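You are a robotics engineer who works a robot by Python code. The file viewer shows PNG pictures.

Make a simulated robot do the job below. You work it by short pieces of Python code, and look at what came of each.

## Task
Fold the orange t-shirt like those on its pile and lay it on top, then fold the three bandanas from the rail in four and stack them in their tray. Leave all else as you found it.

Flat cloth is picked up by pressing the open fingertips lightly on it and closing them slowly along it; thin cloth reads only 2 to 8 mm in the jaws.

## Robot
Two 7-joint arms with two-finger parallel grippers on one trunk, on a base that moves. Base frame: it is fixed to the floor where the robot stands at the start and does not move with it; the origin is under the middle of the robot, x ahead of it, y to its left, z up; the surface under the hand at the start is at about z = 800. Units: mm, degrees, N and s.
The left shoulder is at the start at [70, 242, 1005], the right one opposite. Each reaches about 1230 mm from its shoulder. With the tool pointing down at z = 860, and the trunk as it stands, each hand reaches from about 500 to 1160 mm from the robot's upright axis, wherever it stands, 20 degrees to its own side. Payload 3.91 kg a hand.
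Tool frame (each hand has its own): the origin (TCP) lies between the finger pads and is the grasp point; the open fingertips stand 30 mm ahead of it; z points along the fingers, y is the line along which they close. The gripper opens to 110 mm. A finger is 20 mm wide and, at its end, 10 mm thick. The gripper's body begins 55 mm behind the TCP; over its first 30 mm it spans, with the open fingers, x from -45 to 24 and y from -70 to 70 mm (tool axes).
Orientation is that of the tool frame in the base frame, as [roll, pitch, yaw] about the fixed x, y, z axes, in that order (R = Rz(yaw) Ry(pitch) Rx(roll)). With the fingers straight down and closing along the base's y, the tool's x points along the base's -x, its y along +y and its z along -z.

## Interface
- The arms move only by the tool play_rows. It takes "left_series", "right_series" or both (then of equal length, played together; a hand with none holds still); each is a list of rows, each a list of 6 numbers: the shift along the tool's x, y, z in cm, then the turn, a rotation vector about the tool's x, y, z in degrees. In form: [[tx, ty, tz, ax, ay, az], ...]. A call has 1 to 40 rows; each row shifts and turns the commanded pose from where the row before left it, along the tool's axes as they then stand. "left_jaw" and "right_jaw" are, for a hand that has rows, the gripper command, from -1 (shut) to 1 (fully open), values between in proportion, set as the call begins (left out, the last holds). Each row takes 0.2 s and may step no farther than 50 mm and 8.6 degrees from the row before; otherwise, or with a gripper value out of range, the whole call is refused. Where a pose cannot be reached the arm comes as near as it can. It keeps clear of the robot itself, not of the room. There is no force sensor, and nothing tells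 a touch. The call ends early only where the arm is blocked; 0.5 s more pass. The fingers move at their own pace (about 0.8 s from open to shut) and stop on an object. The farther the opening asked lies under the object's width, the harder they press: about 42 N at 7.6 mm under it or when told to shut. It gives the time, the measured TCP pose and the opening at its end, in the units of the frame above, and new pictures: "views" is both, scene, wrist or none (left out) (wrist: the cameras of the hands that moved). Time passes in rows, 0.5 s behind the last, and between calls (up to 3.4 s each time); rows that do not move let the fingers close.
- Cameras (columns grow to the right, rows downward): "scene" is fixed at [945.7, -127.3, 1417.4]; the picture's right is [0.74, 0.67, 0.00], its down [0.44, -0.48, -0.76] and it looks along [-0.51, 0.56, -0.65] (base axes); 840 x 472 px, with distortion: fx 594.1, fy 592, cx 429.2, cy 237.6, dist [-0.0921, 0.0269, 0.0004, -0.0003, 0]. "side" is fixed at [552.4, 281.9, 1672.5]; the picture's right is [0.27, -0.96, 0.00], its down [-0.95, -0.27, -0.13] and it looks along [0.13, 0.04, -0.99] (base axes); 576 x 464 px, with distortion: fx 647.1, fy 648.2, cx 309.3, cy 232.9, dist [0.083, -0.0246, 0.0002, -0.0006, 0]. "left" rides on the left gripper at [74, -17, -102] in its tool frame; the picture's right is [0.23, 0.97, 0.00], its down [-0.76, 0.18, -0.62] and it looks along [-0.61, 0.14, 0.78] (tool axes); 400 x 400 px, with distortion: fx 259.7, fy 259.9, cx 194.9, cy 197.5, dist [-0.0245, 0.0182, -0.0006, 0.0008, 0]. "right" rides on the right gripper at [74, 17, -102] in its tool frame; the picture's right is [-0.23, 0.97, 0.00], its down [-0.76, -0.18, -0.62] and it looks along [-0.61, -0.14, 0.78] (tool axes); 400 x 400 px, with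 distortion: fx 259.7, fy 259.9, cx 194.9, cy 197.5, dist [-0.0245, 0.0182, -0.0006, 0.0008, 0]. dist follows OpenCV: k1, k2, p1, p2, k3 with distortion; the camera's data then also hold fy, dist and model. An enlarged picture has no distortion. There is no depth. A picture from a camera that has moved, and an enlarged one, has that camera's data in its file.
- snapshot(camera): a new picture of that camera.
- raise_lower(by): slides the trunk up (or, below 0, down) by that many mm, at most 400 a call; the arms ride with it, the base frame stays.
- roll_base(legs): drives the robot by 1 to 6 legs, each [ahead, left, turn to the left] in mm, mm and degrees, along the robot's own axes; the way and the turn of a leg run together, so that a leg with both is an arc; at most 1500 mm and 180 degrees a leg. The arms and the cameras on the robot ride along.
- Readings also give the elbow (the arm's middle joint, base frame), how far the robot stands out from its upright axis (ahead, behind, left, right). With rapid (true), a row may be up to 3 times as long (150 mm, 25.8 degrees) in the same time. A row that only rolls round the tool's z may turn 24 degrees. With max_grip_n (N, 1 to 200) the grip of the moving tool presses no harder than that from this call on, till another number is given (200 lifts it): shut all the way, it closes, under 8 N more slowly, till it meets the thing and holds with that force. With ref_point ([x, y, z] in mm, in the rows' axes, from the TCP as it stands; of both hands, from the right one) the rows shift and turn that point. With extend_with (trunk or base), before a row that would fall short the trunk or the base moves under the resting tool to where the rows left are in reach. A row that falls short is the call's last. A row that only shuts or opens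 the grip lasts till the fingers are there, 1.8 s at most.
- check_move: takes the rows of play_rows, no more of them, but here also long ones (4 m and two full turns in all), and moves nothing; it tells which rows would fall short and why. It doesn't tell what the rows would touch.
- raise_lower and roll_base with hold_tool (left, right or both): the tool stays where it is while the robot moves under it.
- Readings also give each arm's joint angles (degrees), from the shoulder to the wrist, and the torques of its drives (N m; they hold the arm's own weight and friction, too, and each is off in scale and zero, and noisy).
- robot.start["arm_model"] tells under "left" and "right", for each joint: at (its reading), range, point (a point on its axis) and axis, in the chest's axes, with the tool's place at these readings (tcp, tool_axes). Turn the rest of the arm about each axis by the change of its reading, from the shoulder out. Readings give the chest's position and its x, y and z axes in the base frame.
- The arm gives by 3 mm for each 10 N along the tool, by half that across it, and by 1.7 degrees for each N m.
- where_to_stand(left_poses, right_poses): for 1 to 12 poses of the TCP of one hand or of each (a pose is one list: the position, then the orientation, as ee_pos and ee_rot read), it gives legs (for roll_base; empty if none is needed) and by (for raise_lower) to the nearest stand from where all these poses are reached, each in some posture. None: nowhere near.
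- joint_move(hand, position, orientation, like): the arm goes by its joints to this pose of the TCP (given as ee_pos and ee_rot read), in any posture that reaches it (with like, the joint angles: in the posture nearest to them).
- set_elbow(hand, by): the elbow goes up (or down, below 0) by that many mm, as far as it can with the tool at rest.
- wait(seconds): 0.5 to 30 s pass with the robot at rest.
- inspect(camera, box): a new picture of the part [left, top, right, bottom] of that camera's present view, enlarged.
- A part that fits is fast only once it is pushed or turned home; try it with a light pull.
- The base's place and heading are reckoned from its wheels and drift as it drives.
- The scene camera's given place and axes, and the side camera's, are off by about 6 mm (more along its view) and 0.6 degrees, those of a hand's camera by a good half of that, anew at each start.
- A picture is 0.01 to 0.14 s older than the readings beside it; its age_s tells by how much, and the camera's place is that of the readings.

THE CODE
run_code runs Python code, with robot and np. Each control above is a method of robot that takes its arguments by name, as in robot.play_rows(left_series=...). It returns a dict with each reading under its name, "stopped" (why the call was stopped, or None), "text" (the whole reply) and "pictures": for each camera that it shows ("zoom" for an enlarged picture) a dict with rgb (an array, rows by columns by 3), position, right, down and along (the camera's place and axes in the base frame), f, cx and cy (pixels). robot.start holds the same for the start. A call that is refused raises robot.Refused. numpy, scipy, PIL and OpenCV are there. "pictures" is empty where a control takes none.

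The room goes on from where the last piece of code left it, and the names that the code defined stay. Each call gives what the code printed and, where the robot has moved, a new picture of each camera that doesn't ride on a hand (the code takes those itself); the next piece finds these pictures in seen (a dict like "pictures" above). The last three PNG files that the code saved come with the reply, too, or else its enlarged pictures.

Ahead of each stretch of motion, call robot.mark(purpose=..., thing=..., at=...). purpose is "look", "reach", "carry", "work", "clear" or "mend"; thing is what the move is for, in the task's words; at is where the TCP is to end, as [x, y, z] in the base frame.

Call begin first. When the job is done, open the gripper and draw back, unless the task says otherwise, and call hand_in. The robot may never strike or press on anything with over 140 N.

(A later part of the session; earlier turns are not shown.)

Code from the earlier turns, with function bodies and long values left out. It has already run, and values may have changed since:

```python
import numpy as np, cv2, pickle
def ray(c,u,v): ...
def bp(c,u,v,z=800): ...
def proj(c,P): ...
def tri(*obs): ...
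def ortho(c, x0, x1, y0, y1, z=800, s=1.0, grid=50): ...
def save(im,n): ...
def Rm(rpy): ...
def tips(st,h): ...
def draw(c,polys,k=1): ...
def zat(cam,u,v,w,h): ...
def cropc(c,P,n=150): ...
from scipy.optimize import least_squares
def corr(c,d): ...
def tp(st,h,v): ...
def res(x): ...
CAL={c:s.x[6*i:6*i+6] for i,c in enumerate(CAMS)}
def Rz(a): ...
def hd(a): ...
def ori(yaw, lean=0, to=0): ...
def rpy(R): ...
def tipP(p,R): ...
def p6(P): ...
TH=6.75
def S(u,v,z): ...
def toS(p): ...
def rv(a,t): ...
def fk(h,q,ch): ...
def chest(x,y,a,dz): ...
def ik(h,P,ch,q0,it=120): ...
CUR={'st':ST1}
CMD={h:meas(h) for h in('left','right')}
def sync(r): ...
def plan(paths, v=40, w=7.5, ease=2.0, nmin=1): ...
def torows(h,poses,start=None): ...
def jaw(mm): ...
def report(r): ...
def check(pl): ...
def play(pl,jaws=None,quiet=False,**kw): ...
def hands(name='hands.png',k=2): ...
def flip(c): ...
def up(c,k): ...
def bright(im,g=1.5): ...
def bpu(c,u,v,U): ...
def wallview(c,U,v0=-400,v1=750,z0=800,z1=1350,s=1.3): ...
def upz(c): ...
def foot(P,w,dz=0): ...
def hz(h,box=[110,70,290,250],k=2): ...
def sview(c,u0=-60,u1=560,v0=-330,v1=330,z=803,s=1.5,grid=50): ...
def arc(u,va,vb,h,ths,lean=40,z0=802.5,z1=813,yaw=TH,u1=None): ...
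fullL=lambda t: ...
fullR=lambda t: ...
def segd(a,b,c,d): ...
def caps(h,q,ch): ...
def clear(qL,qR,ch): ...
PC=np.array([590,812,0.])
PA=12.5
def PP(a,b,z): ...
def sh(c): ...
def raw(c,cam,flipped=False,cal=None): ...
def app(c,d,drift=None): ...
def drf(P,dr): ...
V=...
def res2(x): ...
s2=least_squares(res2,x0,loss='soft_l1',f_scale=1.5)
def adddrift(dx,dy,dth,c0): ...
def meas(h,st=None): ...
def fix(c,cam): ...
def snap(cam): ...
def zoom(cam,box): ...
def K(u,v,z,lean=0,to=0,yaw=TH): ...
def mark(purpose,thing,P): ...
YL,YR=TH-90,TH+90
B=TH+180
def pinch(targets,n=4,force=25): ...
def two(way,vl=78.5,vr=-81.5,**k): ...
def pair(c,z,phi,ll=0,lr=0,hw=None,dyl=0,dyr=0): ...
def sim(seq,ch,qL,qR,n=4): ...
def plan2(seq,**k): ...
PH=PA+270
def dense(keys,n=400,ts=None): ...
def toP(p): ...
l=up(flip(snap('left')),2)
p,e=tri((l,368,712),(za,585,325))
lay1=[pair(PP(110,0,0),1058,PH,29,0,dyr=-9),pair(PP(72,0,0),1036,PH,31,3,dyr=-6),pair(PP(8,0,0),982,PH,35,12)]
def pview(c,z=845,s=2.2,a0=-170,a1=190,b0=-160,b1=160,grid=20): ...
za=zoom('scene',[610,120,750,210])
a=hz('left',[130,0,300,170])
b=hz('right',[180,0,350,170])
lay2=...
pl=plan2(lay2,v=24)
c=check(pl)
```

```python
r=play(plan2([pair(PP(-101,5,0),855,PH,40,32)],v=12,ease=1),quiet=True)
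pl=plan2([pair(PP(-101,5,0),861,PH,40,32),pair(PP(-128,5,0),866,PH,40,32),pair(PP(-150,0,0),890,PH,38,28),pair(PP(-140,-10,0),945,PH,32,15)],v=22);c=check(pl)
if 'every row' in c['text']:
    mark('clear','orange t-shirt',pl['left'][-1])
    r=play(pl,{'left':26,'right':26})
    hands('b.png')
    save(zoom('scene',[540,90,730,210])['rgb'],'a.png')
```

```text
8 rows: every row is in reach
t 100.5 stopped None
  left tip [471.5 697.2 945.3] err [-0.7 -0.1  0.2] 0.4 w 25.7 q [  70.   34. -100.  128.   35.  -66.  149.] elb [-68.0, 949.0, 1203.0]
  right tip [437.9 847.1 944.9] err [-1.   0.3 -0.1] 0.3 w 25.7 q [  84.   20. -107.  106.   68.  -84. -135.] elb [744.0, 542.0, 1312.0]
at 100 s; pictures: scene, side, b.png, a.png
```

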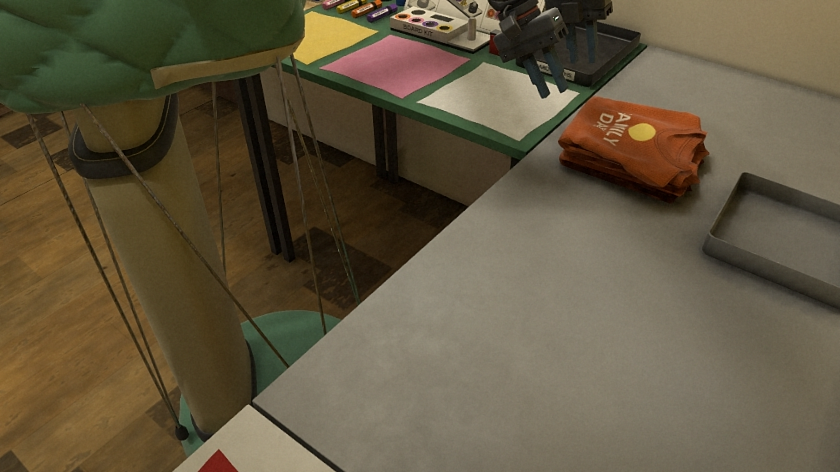

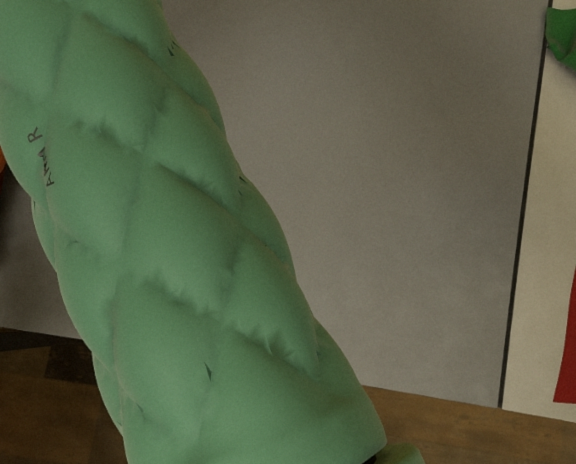

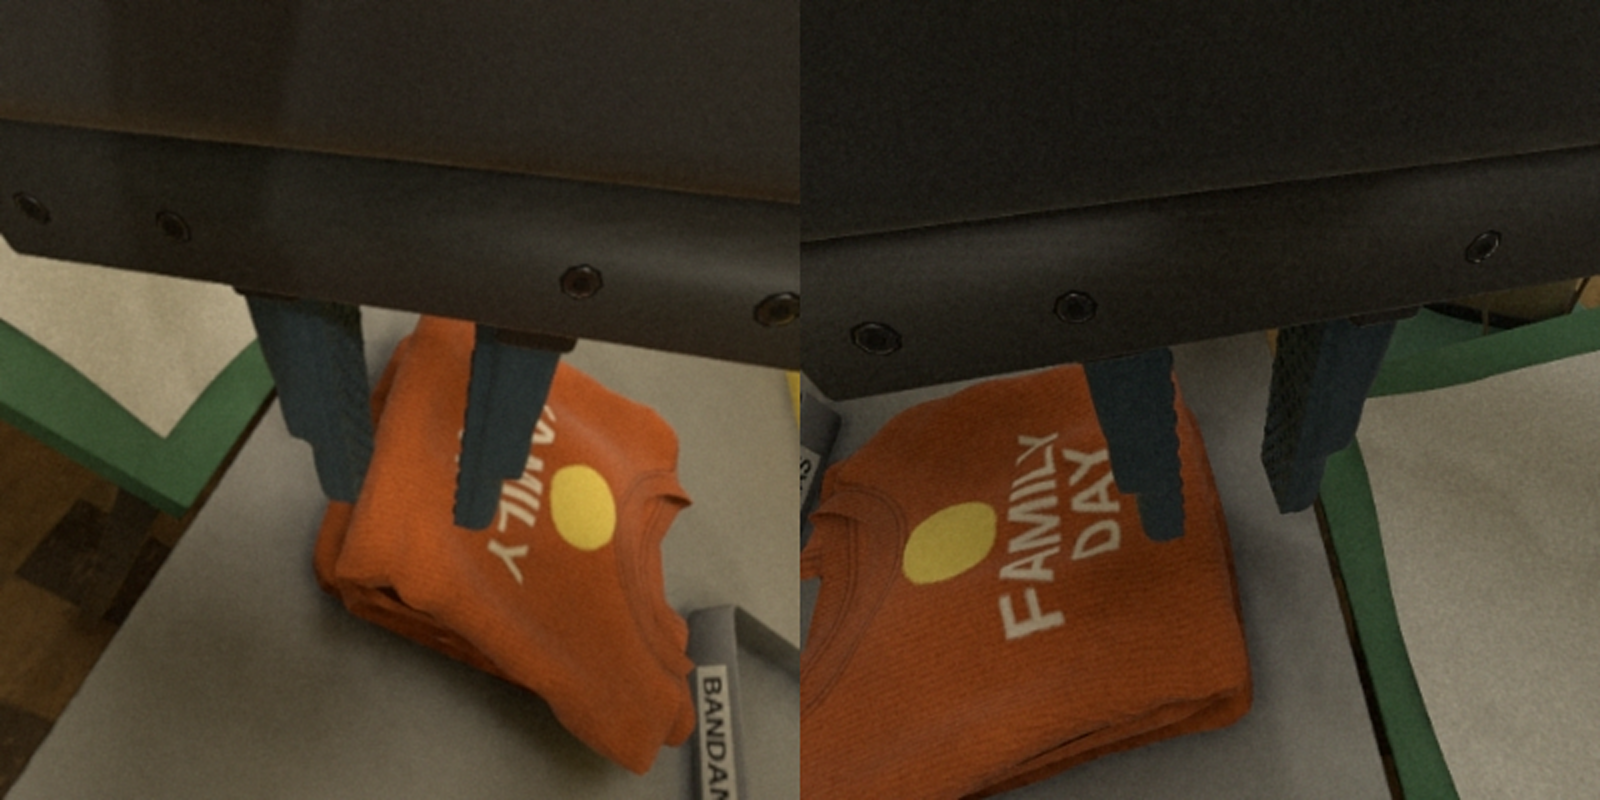

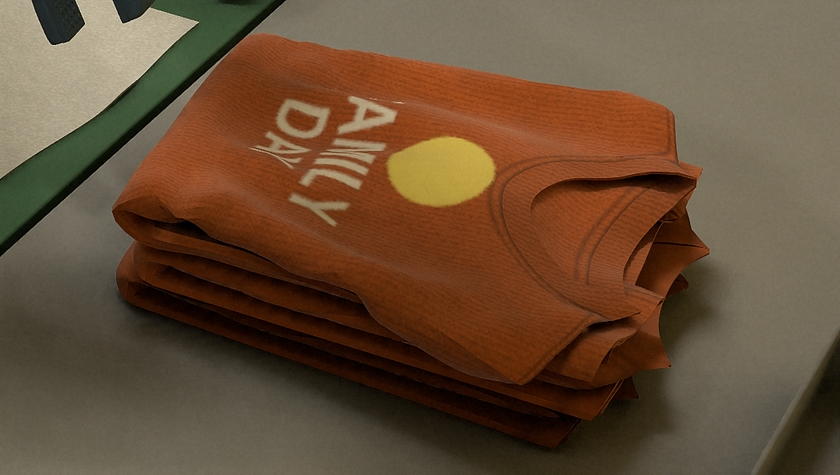

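```python
l=up(flip(snap('left')),2);rr=up(flip(snap('right')),2);za=zoom('scene',[540,90,730,210])
for n,o in {'sun':[(l,583,507),(rr,150,543),(za,441,171)],'near shoulder':[(l,644,773),(za,523,384)],'near fold':[(l,336,575),(za,113,210)],'far fold':[(rr,452,680),(za,258,36)],'far HPS':[(l,691,503),(za,703,168)],'far shoulder':[(l,677,432),(za,675,108)],'A':[(rr,232,577),(za,370,118)],'Y':[(l,510,560),(rr,243,442),(za,322,212)],'D':[(rr,295,537),(za,303,118)],'neck':[(rr,103,540),(za,497,195)]}.items():
    p,e=tri(*o);print(n,toP(p),e)
save(np.hstack([pview(za,862),pview(snap('left'),862),bright(pview(snap('right'),862))])[:, ::1],'c.png')
save(zoom('scene',[620,130,720,205])['rgb'],'a.png')
```

```text
sun [  5.9   2.8 867.4] [1.2, 1.2, 0.4]
near shoulder [  78.6 -113.8  844.4] [0.7, 0.7]
near fold [-121.3  -86.6  854.1] [0.6, 0.6]
far fold [-119.4  101.8  860.3] [4.4, 4.4]
far HPS [111.6  55.7 871.2] [3.1, 3.1]
far shoulder [ 90.  100.6 877.9] [0.3, 0.3]
A [-38.3  35.2 867.3] [0.6, 0.6]
Y [-37.1 -45.8 858. ] [2.7, 4.8, 2.4]
D [-68.3  24.7 863.8] [1.1, 1.1]
neck [ 33.2  -7.  867.8] [1.1, 1.1]
at 100 s; pictures: a.png
```

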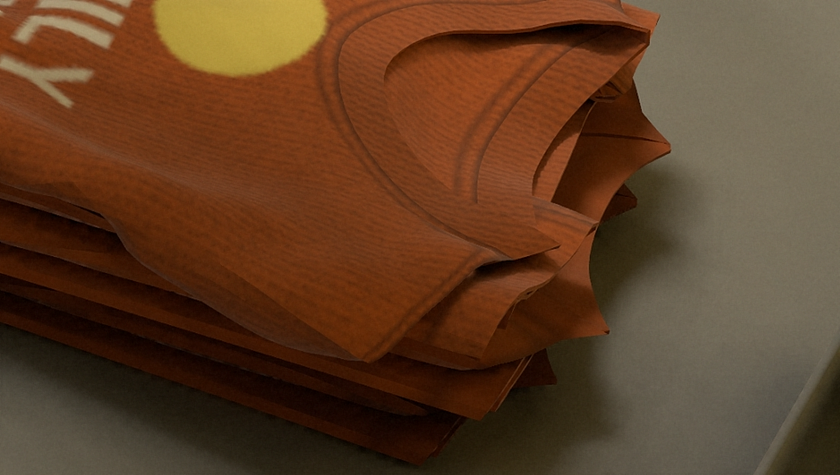

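```python
VV={n:app(c,CAL[cam],s2.x[39:42] if mv else None) for n,(cam,c,mv) in V.items()}
for n,vn,u,v in [('teal TL','C1',285,104),('teal TL','A3',125,126),('teal TR','A2',163,185),('purple TL','A2',257,203),('purple TL','D1',546,100),('purple TR','D2',402,135),('blue TL','D2',562,113),('blue TR','B2',618,224),
  ('rail top','C1',220,112),('rail bot','C1',215,160),('rail top','A2',210,199),('rail bot','A2',205,236),('rail top','D2',490,133),('rail bot','D2',495,183),('rail top','B2',650,224),('rail bot','B2',652,256)]:
    print(n,vn,toS(bpu(VV[vn],u,v,519)))
mark('reach','teal bandana on the rail',S(500,480,1240))
r=robot.roll_base(legs=[[0,0,-27]]);sync(r);report(r);print(r['robot x, y, heading'])
hands('b.png')
```

```text
teal TL C1 [ 519.   498.7 1229. ]
teal TL A3 [ 519.   499.  1227.2]
teal TR A2 [ 519.   220.4 1228.4]
purple TL A2 [ 519.   183.7 1228.2]
purple TL D1 [ 519.   184.8 1228.8]
purple TR D2 [ 519.   -87.2 1231.2]
blue TL D2 [ 519.  -136.5 1229.6]
blue TR B2 [ 519.  -410.2 1229.1]
rail top C1 [ 519.   515.5 1224.1]
rail bot C1 [ 519.   514.4 1211.3]
rail top A2 [ 519.   201.6 1226.4]
rail bot A2 [ 519.   200.8 1212.1]
rail top D2 [ 519.  -113.5 1227.4]
rail bot D2 [ 519.  -112.  1212.5]
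rail top B2 [ 519.  -426.4 1226.6]
rail bot B2 [ 519.  -424.3 1210.6]
t 102.4 stopped None
  left tip [639.3 472.9 945.3] err [0. 0. 0.] 0.0 w 25.7 q [  70.   34. -100.  128.   35.  -66.  149.] elb [279.0, 947.0, 1203.0]
  right tip [679.5 620.  945.1] err [0. 0. 0.] 0.0 w 25.7 q [  84.   20. -107.  106.   68.  -84. -135.] elb [807.0, 207.0, 1312.0]
[102.9, 249.1, 30.6]
at 102 s; pictures: scene, side, b.png
```

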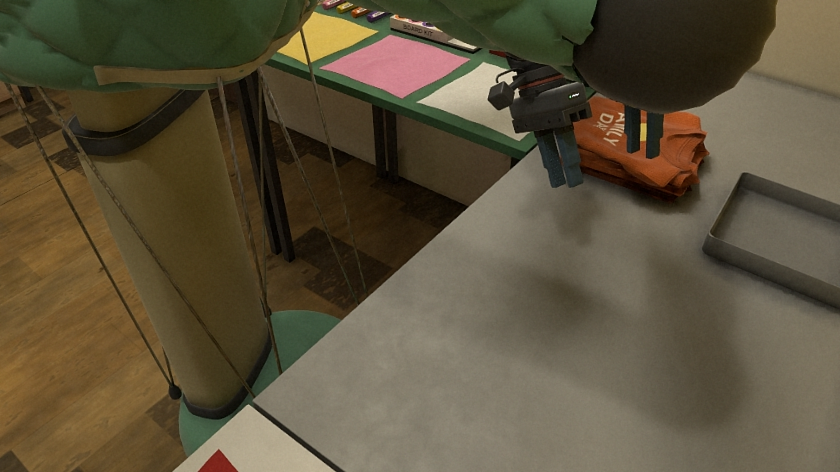

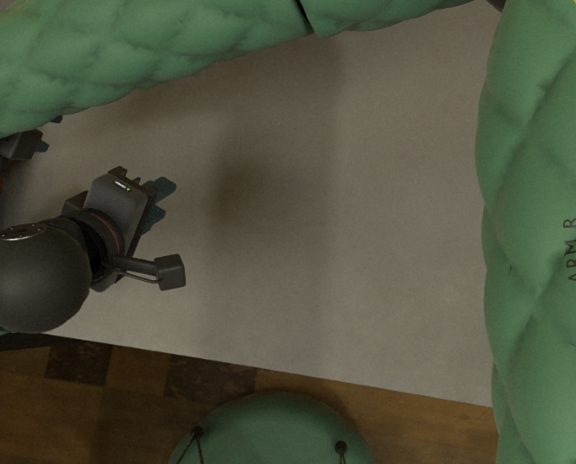

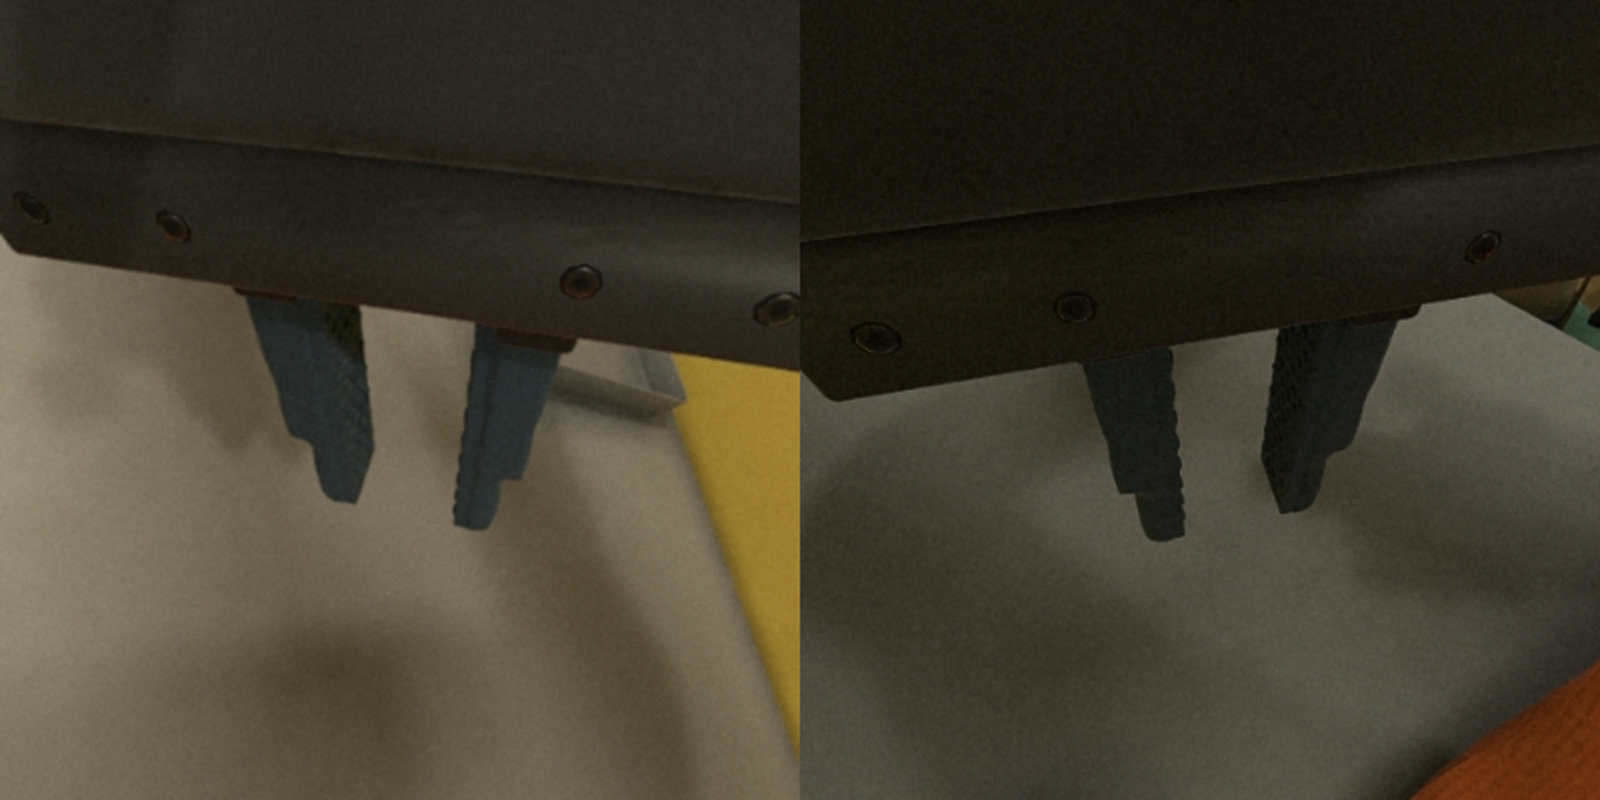

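```python
def tipsW(h):
    return foot(meas(h),CUR['st'][h+'_gripper_width'])
T=tipsW('left')+tipsW('right')
Y={'sdL':zoom('side',[110,165,206,245]),'sdR':zoom('side',[0,95,96,175]),'sc':zoom('scene',[535,115,675,195])}
save(np.hstack([draw(Y['sdL'],T),draw(Y['sdR'],T)]),'a.png');save(draw(up(Y['sc'],2),T),'b.png')
for k,c in Y.items(): print(k,[proj(c,t).round() for t in T])
```

```text
sdL [array([[370., 259.],
       [285., 207.],
       [268., 248.],
       [353., 299.]]), array([[416., 154.],
       [329., 101.],
       [347.,  59.],
       [434., 112.]]), array([[-308., -292.],
       [-224., -241.],
       [-202., -286.],
       [-286., -336.]]), array([[-364., -178.],
       [-281., -128.],
       [-303.,  -84.],
       [-386., -135.]])]
sdR [array([[989., 659.],
       [904., 607.],
       [887., 647.],
       [972., 699.]]), array([[1035.,  552.],
       [ 948.,  500.],
       [ 966.,  457.],
       [1054.,  510.]]), array([[307., 104.],
       [392., 155.],
       [414., 110.],
       [330.,  59.]]), array([[250., 218.],
       [334., 269.],
       [312., 313.],
       [228., 262.]])]
sc [array([[125., 448.],
       [189., 422.],
       [162., 423.],
       [ 99., 448.]]), array([[196., 448.],
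       [261., 421.],
       [290., 420.],
       [225., 448.]]), array([[716., 249.],
       [660., 272.],
       [693., 282.],
       [748., 258.]]), array([[634., 225.],
       [579., 248.],
       [549., 239.],
       [604., 216.]])]
at 102 s; pictures: a.png, b.png
```

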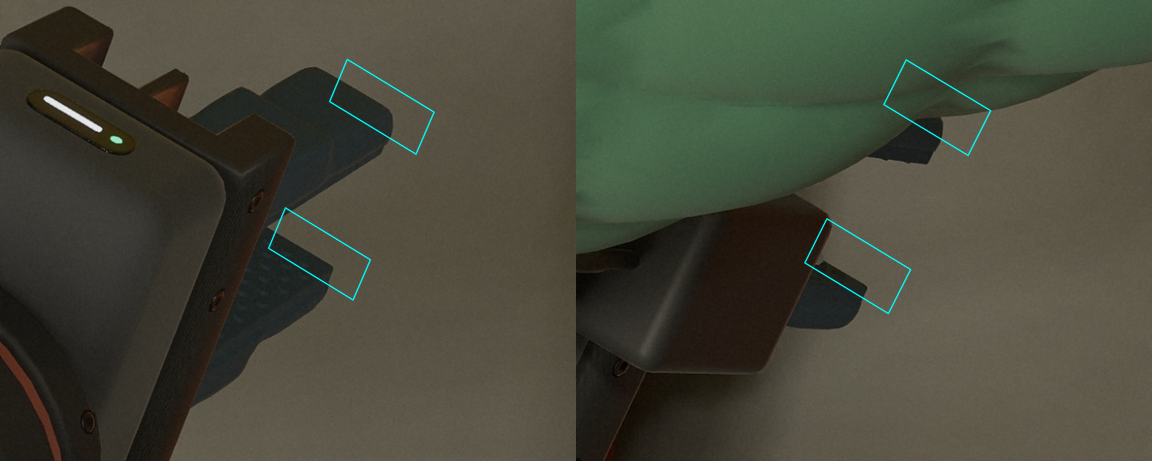

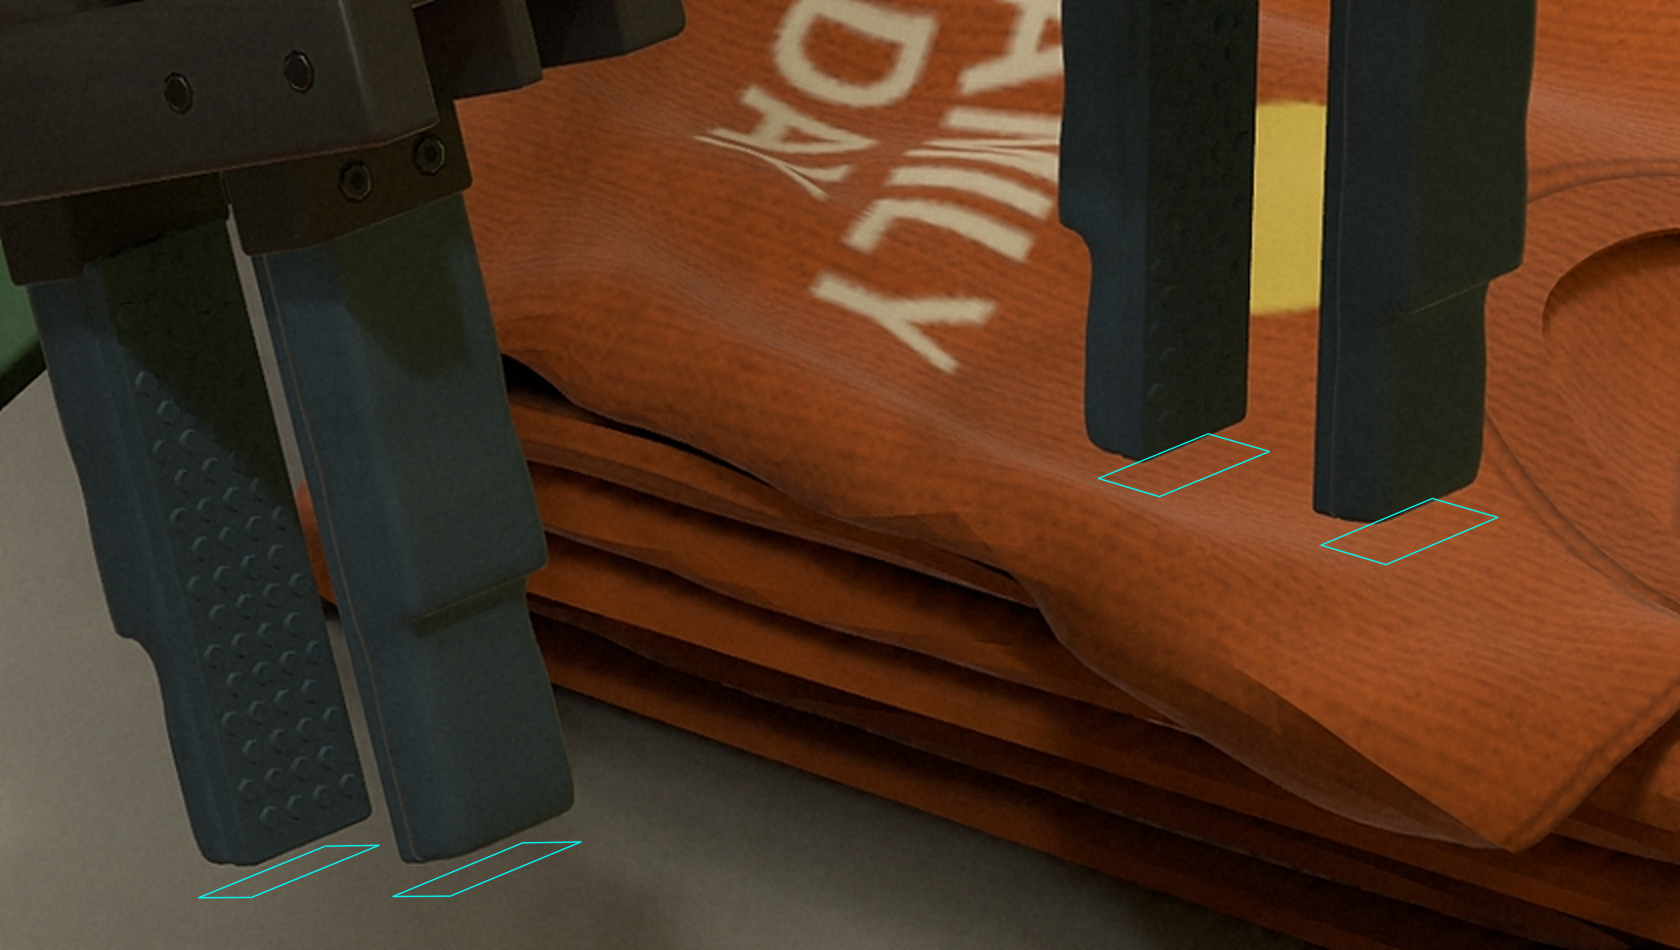

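```python
def fitdrift(obs,c0):
    c0=np.array([c0[0],c0[1],0.])
    def f(x):
        r=[]
        for c,P,uv in obs:
            Pw=Rz(x[2])@(P-c0)+c0+[x[0],x[1],0];r+=list((proj(c,Pw)[0]-uv)*np.linalg.norm(Pw-c['position'])/c['f'])
        return np.r_[r,x[0]/3,x[1]/3,x[2]/1.5]
    s=least_squares(f,[0,0,0]);print('drift',s.x.round(2).tolist(),s.fun);return s.x
sc2=up(Y['sc'],2)
x=fitdrift([(Y['sdL'],T[0][0],(334,269)),(Y['sdR'],T[3][1],(292,287)),(Y['sdR'],T[2][1],(352,164)),(sc2,T[0][0],(250,866)),(sc2,T[0][1],(373,814)),(sc2,T[3][1],(1142,461)),(sc2,T[3][0],(1248,418)),(sc2,T[2][1],(1313,512))],(101,248))
adddrift(*x,(101,248))
RU,RZ=519,1219
def railpair(vl,vr,back,du=(0,0),dz=(0,0),ang=45):
    d=np.array([-np.sin(np.radians(ang)),np.cos(np.radians(ang))])*back
    return K(RU+du[0]+d[0],vl,RZ+dz[0]+d[1],ang,B,YL),K(RU+du[1]+d[0],vr,RZ+dz[1]+d[1],ang,B,YR)
VL,VR=477,243
phi0=255.5
seq=[pair(S(205,235,0),1020,215,12,8,hw=90),pair(S(270,275,0),1130,165,-10,-10,hw=108),pair(S(380,335,0),1230,118,-35,-35,hw=117),railpair(VL,VR,45)]
pl=plan2(seq,w=8.3);c=check(pl)
st=CUR['st'];_=sim(seq,chest(101,248,30.3,369),st['left_joint angles'],st['right_joint angles'])
```

```text
drift [-1.26, 0.21, 0.62] [ 0.4 -0.   0.8 -0.4 -0.   1.4  0.3 -0.3  0.7 -0.4  0.5  0.   0.8 -0.3
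 -0.8 -0.5 -0.4  0.1  0.4]
25 rows: every row is in reach
   [ 80.  37. -96. 123.  76. -72.  92.] 0 0 [ 278.  971. 1292.] [  87.   23. -101.   95.   83.  -86. -111.] 0 0 [ 814.  181. 1341.] clear 77
   [  97.   38. -101.  118.   83.  -87.   35.] 0 0 [ 274.  978. 1422.] [ 88.  35. -90.  98.  85. -79. -71.] 0 0 [ 826.   69. 1358.] clear 120
   [ 95.  42. -93. 106.  62. -74. -24.] 0 0 [ 235.  995. 1412.] [ 93.  37. -90. 106.  59. -80. -16.] 0 0 [ 825.   46. 1399.] clear 138
   [ 87.  36. -82.  85.  65. -56. -58.] 0 0 [ 292.  970. 1357.] [ 97.  30. -96.  97.  51. -88.   2.] 0 0 [ 822.  110. 1428.] clear 138
at 102 s; pictures: scene, side
```

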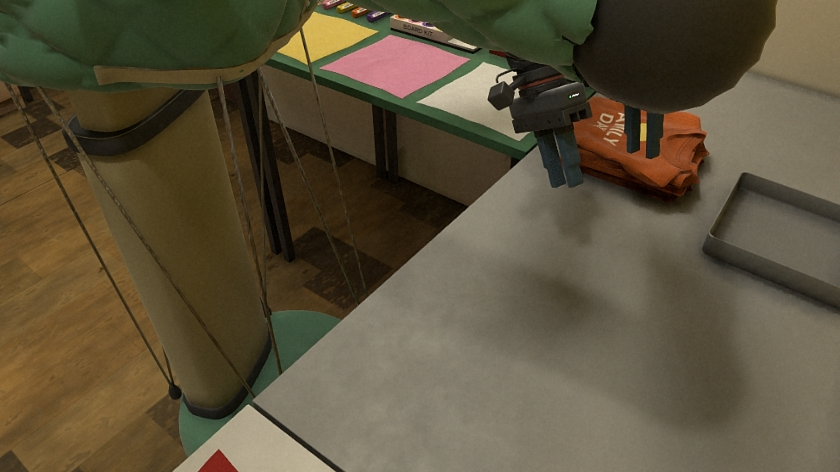

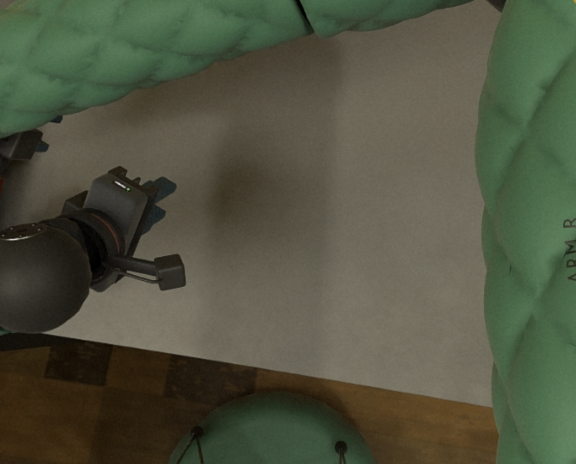

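```python
seq=[pair(S(200,235,0),1020,215,12,8,hw=90),pair(S(255,275,0),1130,165,-10,-10,hw=108),pair(S(368,335,0),1232,118,-35,-35,hw=117),railpair(VL,VR,45)]
pl=plan2(seq,w=8.3);c=check(pl)
if 'every row' in c['text']:
    mark('reach','teal bandana on the rail',railpair(VL,VR,-8)[0])
    r=play(pl,{'left':36,'right':36})
    H1={'left':up(flip(zoom('left',[60,0,340,280])),2),'right':up(flip(zoom('right',[60,0,340,280])),2)}
    def raildraw(c,v0,v1,u=None,z=None,r_=7.5):
        u=u or RU;z=z or RZ;th=np.linspace(0,2*np.pi,24)
        return [np.array([S(u+r_*np.cos(a),v,z+r_*np.sin(a)) for a in th]) for v in(v0,v1)]+[np.array([S(u,v0,z),S(u,v1,z)])]
    save(np.hstack([draw(H1['left'],raildraw(0,499,530)),draw(H1['right'],raildraw(0,220,185))]),'a.png')
```

```text
25 rows: every row is in reach
t 108.6 stopped None
  left tip [ 929.5  859.9 1250.3] err [ 1.2 -0.9 -0.5] 0.2 w 35.9 q [ 104.   36. -106.   88.   74.  -44.  -50.] elb [274.0, 971.0, 1471.0]
  right tip [ 956.7  628.  1250.3] err [ 0.8 -0.5 -0.5] 0.1 w 35.9 q [ 92.  30. -87.  99.  46. -93.  -1.] elb [826.0, 113.0, 1387.0]
at 109 s; pictures: scene, side, a.png
```

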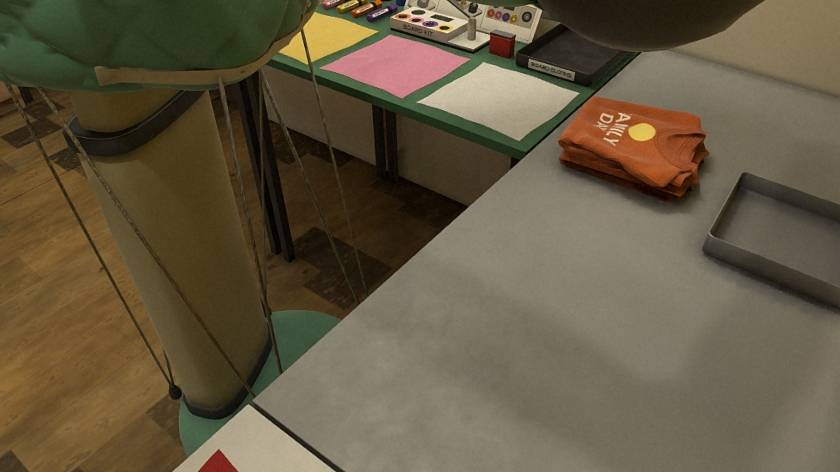

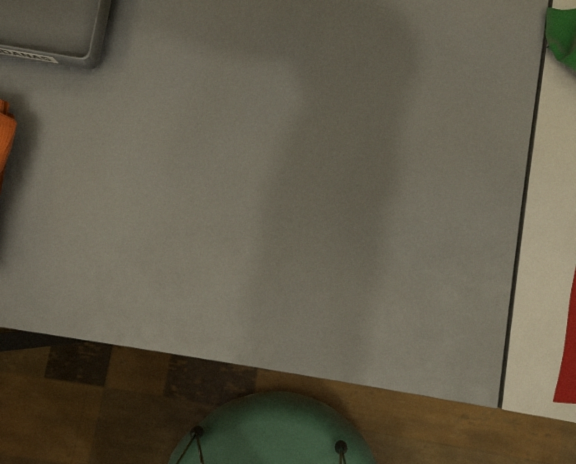

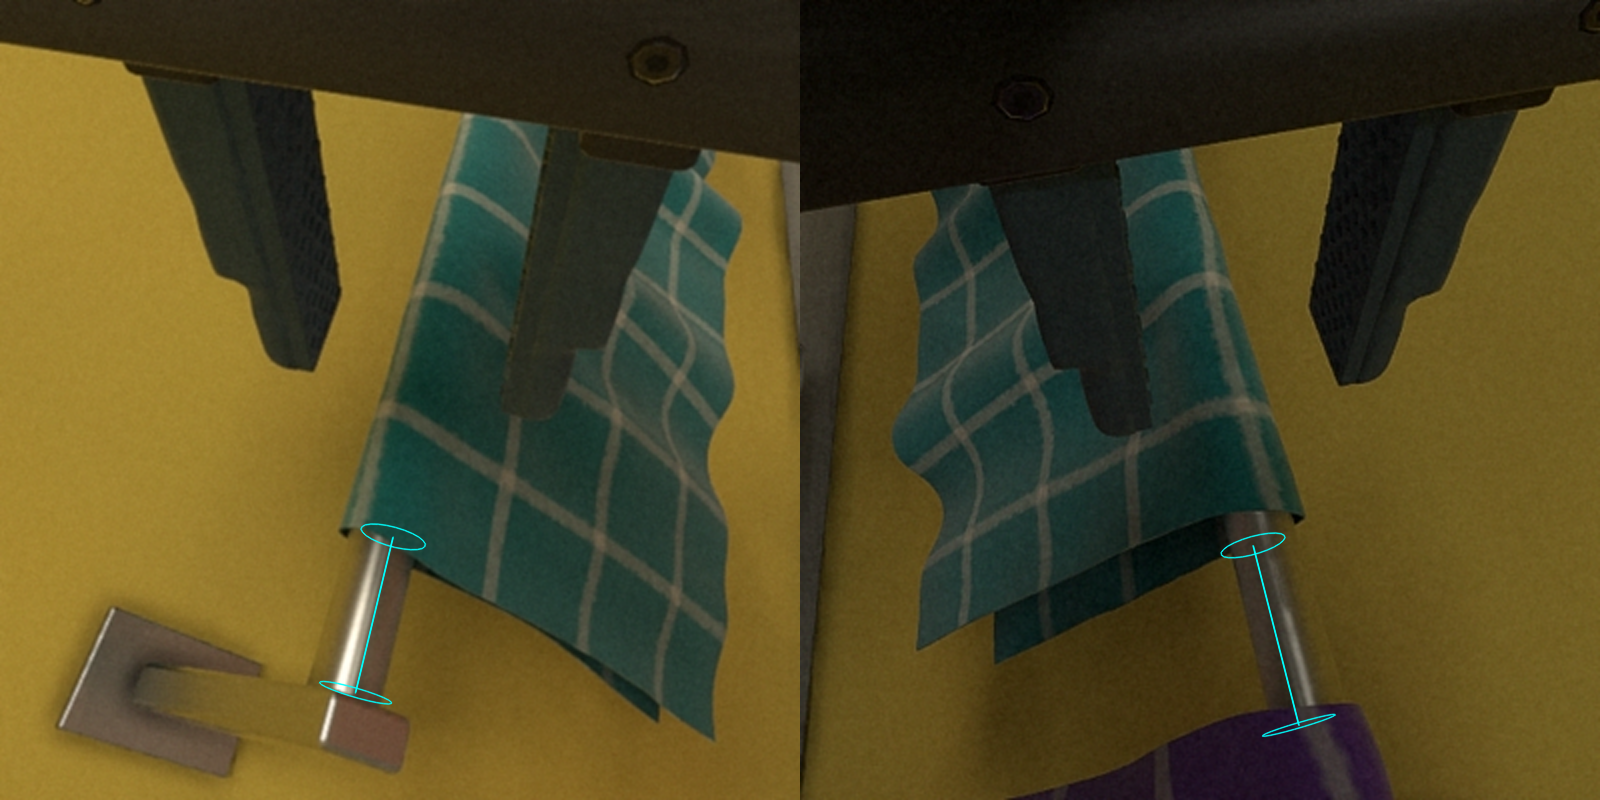

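```python
H2={'left':up(flip(zoom('left',[175,20,255,100])),2),'right':up(flip(zoom('right',[150,25,230,105])),2)}
RU=522
def raildraw(v0,v1,u=None,z=None,r_=8):
    u=u or RU;z=z or RZ;th=np.linspace(0,2*np.pi,24)
    return [np.array([S(u+r_*np.cos(a),v,z+r_*np.sin(a)) for a in th]) for v in(v0,v1)]
save(bright(np.hstack([draw(H2['left'],raildraw(505,525)),draw(H2['right'],raildraw(215,195))]),1.6),'a.png')
l,rr=H1['left'],H1['right']
print('teal BL',toS(tri((l,714,741),(VV['C1'],153,634),(VV['A3'],10,531))[0]),'teal BR',toS(tri((rr,117,650),(VV['A2'],47,568),(VV['D1'],441,650))[0]),'BR back',toS(tri((rr,195,664),(VV['A2'],90,528),(VV['D1'],491,580))[0]))
for U in(520,526,532):print('BL back',toS(bpu(l,659,721,U)))
print('cap',toS(tri((l,408,716),(VV['C1'],121,151))[0]),toS(tri((l,333,696),(VV['C1'],165,78))[0]))
```

```text
teal BL [ 515.3  506.4 1086.3] teal BR [ 513.3  235.9 1079.2] BR back [ 532.5  226.8 1093.4]
BL back [ 520.   508.3 1105.2]
BL back [ 526.   506.6 1095.2]
BL back [ 532.   504.8 1085.2]
cap [ 510.4  534.4 1209.7] [ 513.3  531.6 1229.3]
at 109 s; pictures: a.png
```

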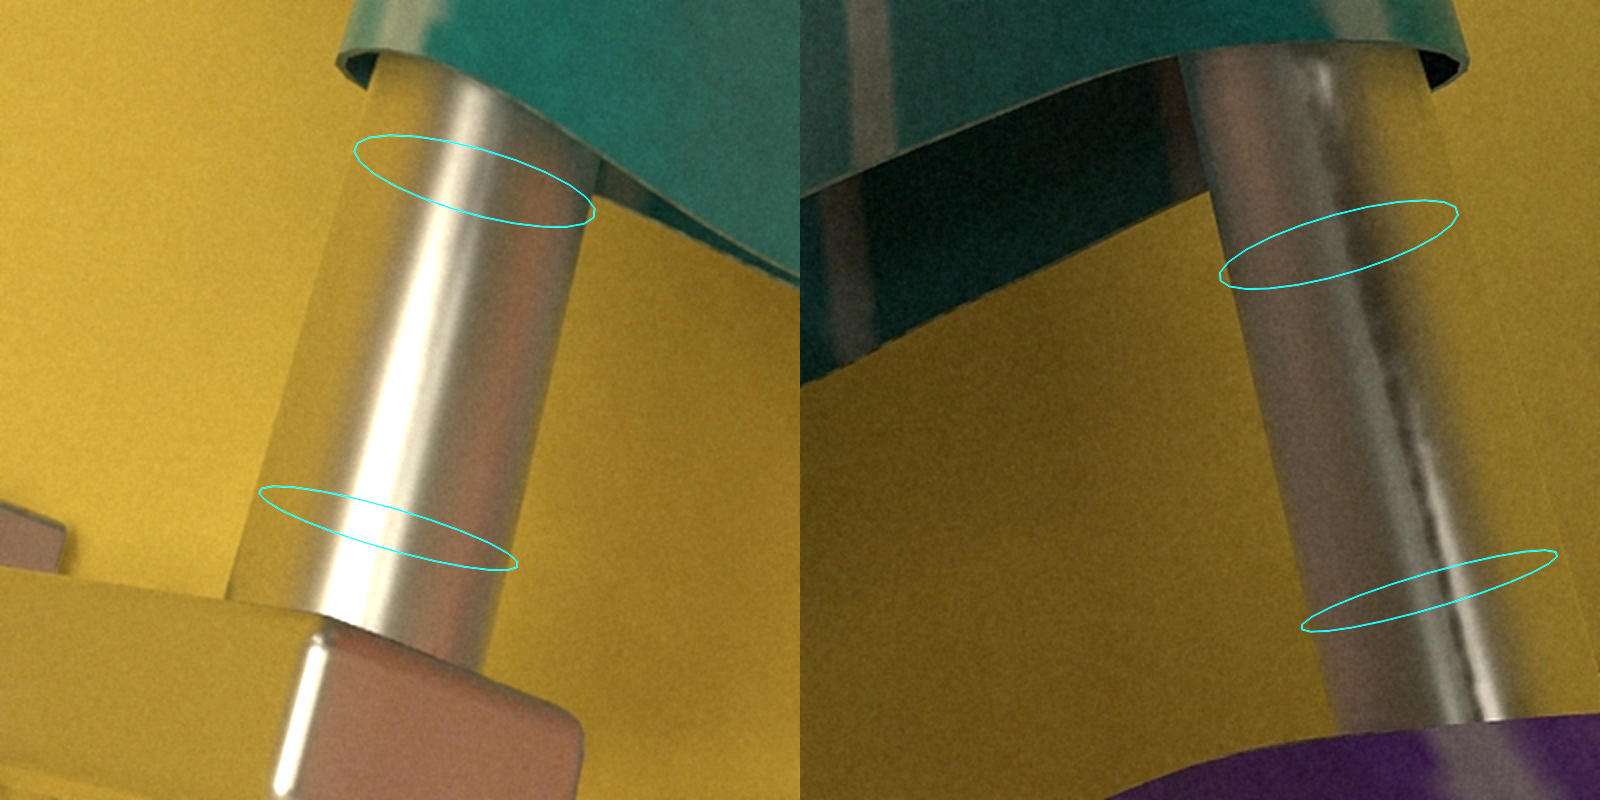

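```python
VL,VR=477,247
DU=(0,0.8)
r=play(plan2([railpair(VL,VR,-8,DU)],v=15,ease=1.5))
r=play({h:[CMD[h]] for h in CMD},{'left':0,'right':0},max_grip_n=14)
a=hz('left');b=hz('right');save(bright(np.hstack([a['rgb'],b['rgb']]),1.4),'a.png')
```

```text
t 110.4 stopped None
  left tip [ 969.4  864.5 1213.8] err [ 0.9 -1.   0.4] 0.2 w 35.9 q [ 100.   33. -105.   82.   74.  -42.  -52.] elb [310.0, 955.0, 1447.0]
  right tip [ 996.9  636.1 1213.2] err [ 0.5 -1.1 -0.2] 0.1 w 35.9 q [ 89.  30. -88.  93.  44. -88.  -3.] elb [826.0, 120.0, 1366.0]
t 112.3 stopped None
  left tip [ 969.3  864.4 1214. ] err [ 0.8 -1.1  0.6] 0.1 w 18.3 q [ 101.   32. -106.   82.   74.  -41.  -52.] elb [311.0, 954.0, 1450.0]
  right tip [ 996.8  636.6 1212.8] err [ 0.4 -0.6 -0.6] 0.1 w 17.9 q [ 89.  30. -88.  93.  44. -88.  -3.] elb [825.0, 121.0, 1366.0]
at 113 s; pictures: scene, side, a.png
```

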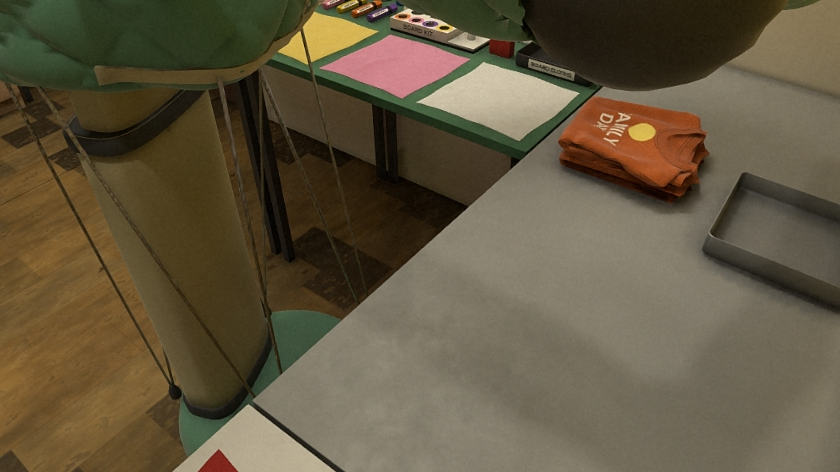

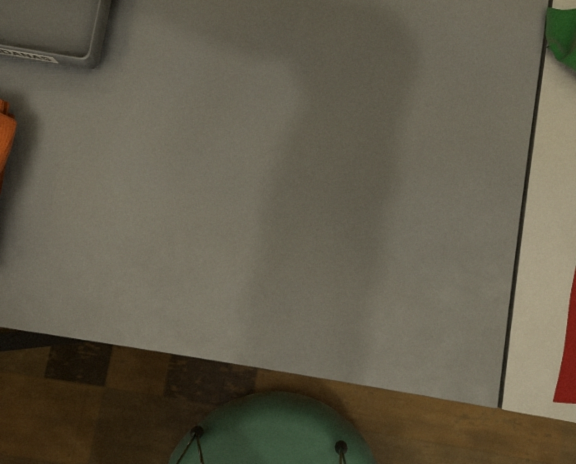

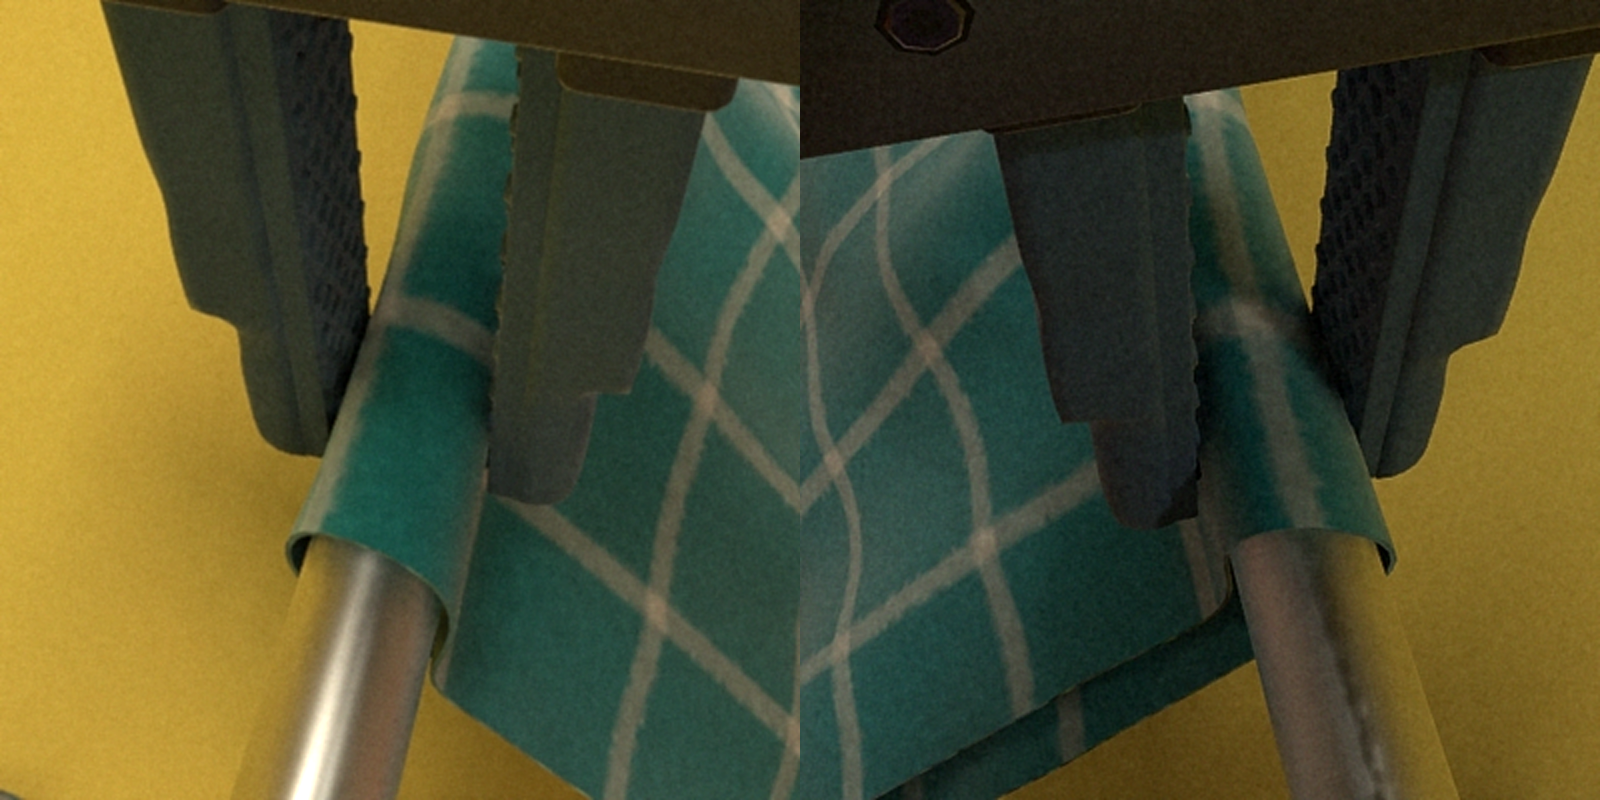

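```python
def oncyl(c,u,v,r_=9.2):
    o,d=ray(c,u,v);oS=toS(o);dS=np.array([d@hd(TH),d@hd(TH+90),d[2]])
    p=np.array([oS[0]-RU,oS[2]-RZ]);q=np.array([dS[0],dS[2]])
    A=q@q;Bq=2*p@q;Cq=p@p-r_**2;disc=Bq*Bq-4*A*Cq
    t=(-Bq-np.sqrt(max(disc,0)))/(2*A);w=p+t*q
    return 'v %.1f angle from front %.0f %s'%((oS+t*dS)[1],np.degrees(np.arctan2(w[1],-w[0])),'' if disc>0 else 'miss')
print(oncyl(a,310,528),oncyl(a,375,350),oncyl(a,440,110))
print(oncyl(b,500,520),oncyl(b,465,350),oncyl(b,405,110))
print(oncyl(H2['left'],400,25),oncyl(H2['right'],555,20))
```

```text
v 499.1 angle from front 106  v 476.7 angle from front 90  v 434.1 angle from front 105 
v 226.3 angle from front 43  v 247.5 angle from front 54  v 287.3 angle from front 66 
v 498.5 angle from front 88  v 226.1 angle from front 69
at 113 s; pictures: none, as the robot has not moved
```

```python
def railK(h,v,back,lean,du=0):
    return K(RU+du-np.sin(np.radians(lean))*back,v,RZ+np.cos(np.radians(lean))*back,lean,B,YL if h=='left' else YR)
pl=plan({'left':[railK('left',VL,-7,35),railK('left',VL,-7,25),railK('left',VL,-7,14)]},w=7,ease=1.5)
pl['left']=[CMD['left']]+pl['left']
c=check(pl)
if 'every row' in c['text']:
    mark('mend','teal bandana: centre the left pinch',pl['left'][-1])
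    r=play(pl,{'left':30})
    r=play({'left':[CMD['left']]},{'left':0},max_grip_n=14)
    a=hz('left');save(bright(a['rgb'],1.4),'a.png')
```

```text
7 rows: every row is in reach
t 115.4 stopped None
  left tip [ 966.   864.3 1213. ] err [ 1.4 -0.8  0.8] 0.1 w 30.0 q [ 101.   22. -104.   62.  100.  -72.  -74.] elb [392.0, 893.0, 1464.0]
  right tip [ 996.8  636.7 1212.8] err [ 0.4 -0.6 -0.6] 0.0 w 17.9 q [ 89.  30. -88.  93.  44. -89.  -3.] elb [826.0, 120.0, 1366.0]
t 116.9 stopped None
  left tip [ 965.   864.6 1213. ] err [ 0.4 -0.5  0.8] 0.2 w 17.6 q [ 101.   22. -104.   62.  100.  -72.  -74.] elb [392.0, 893.0, 1464.0]
  right tip [ 996.8  636.7 1212.8] err [ 0.4 -0.6 -0.6] 0.1 w 17.9 q [ 89.  30. -88.  93.  44. -88.  -3.] elb [826.0, 121.0, 1366.0]
at 117 s; pictures: scene, side, a.png
```

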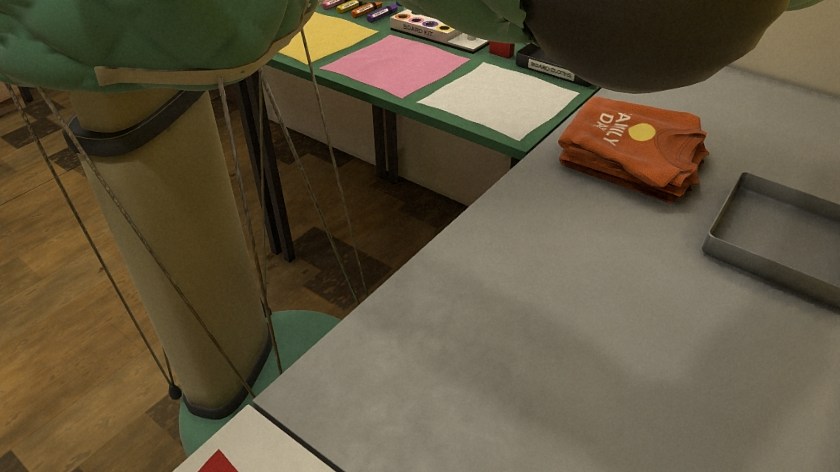

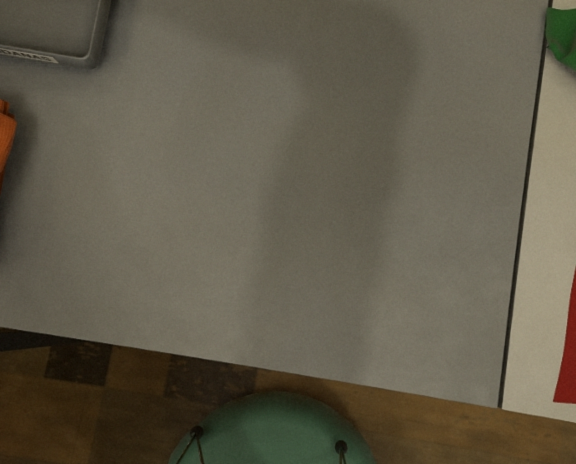

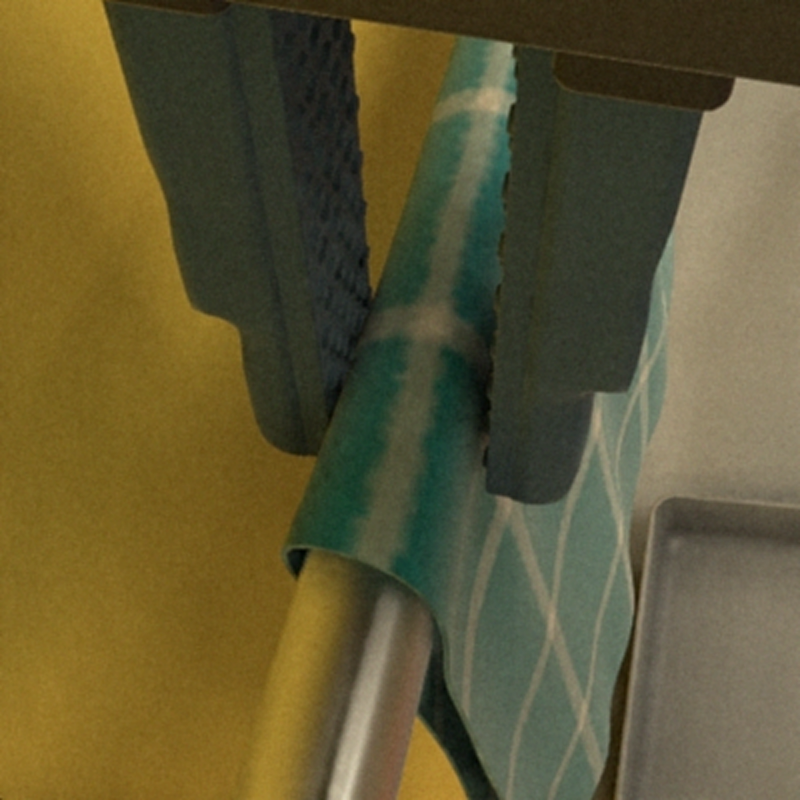

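```python
mark('reach','teal bandana: pinch its middle line off the rail',railK('left',VL,18,14))
pl={'left':[railK('left',VL,b_,14) for b_ in(-3,1,4,7,10,14,18)],'right':[railK('right',VR,b_,45,.8) for b_ in(-3,1,4,7,10,14,18)]}
r=play(pl)
a=hz('left');b=hz('right');save(bright(np.hstack([a['rgb'],b['rgb']]),1.4),'a.png')
```

```text
t 119.7 stopped None
  left tip [ 959.8  864.  1237. ] err [ 1.3 -0.4  0.5] 0.2 w 0.0 q [ 103.   22. -104.   62.  101.  -73.  -74.] elb [386.0, 895.0, 1478.0]
  right tip [ 978.1  635.  1231.9] err [-0.  -0.1  0.2] 0.0 w 2.3 q [ 90.  30. -88.  96.  45. -91.  -2.] elb [826.0, 120.0, 1378.0]
at 120 s; pictures: scene, side, a.png
```

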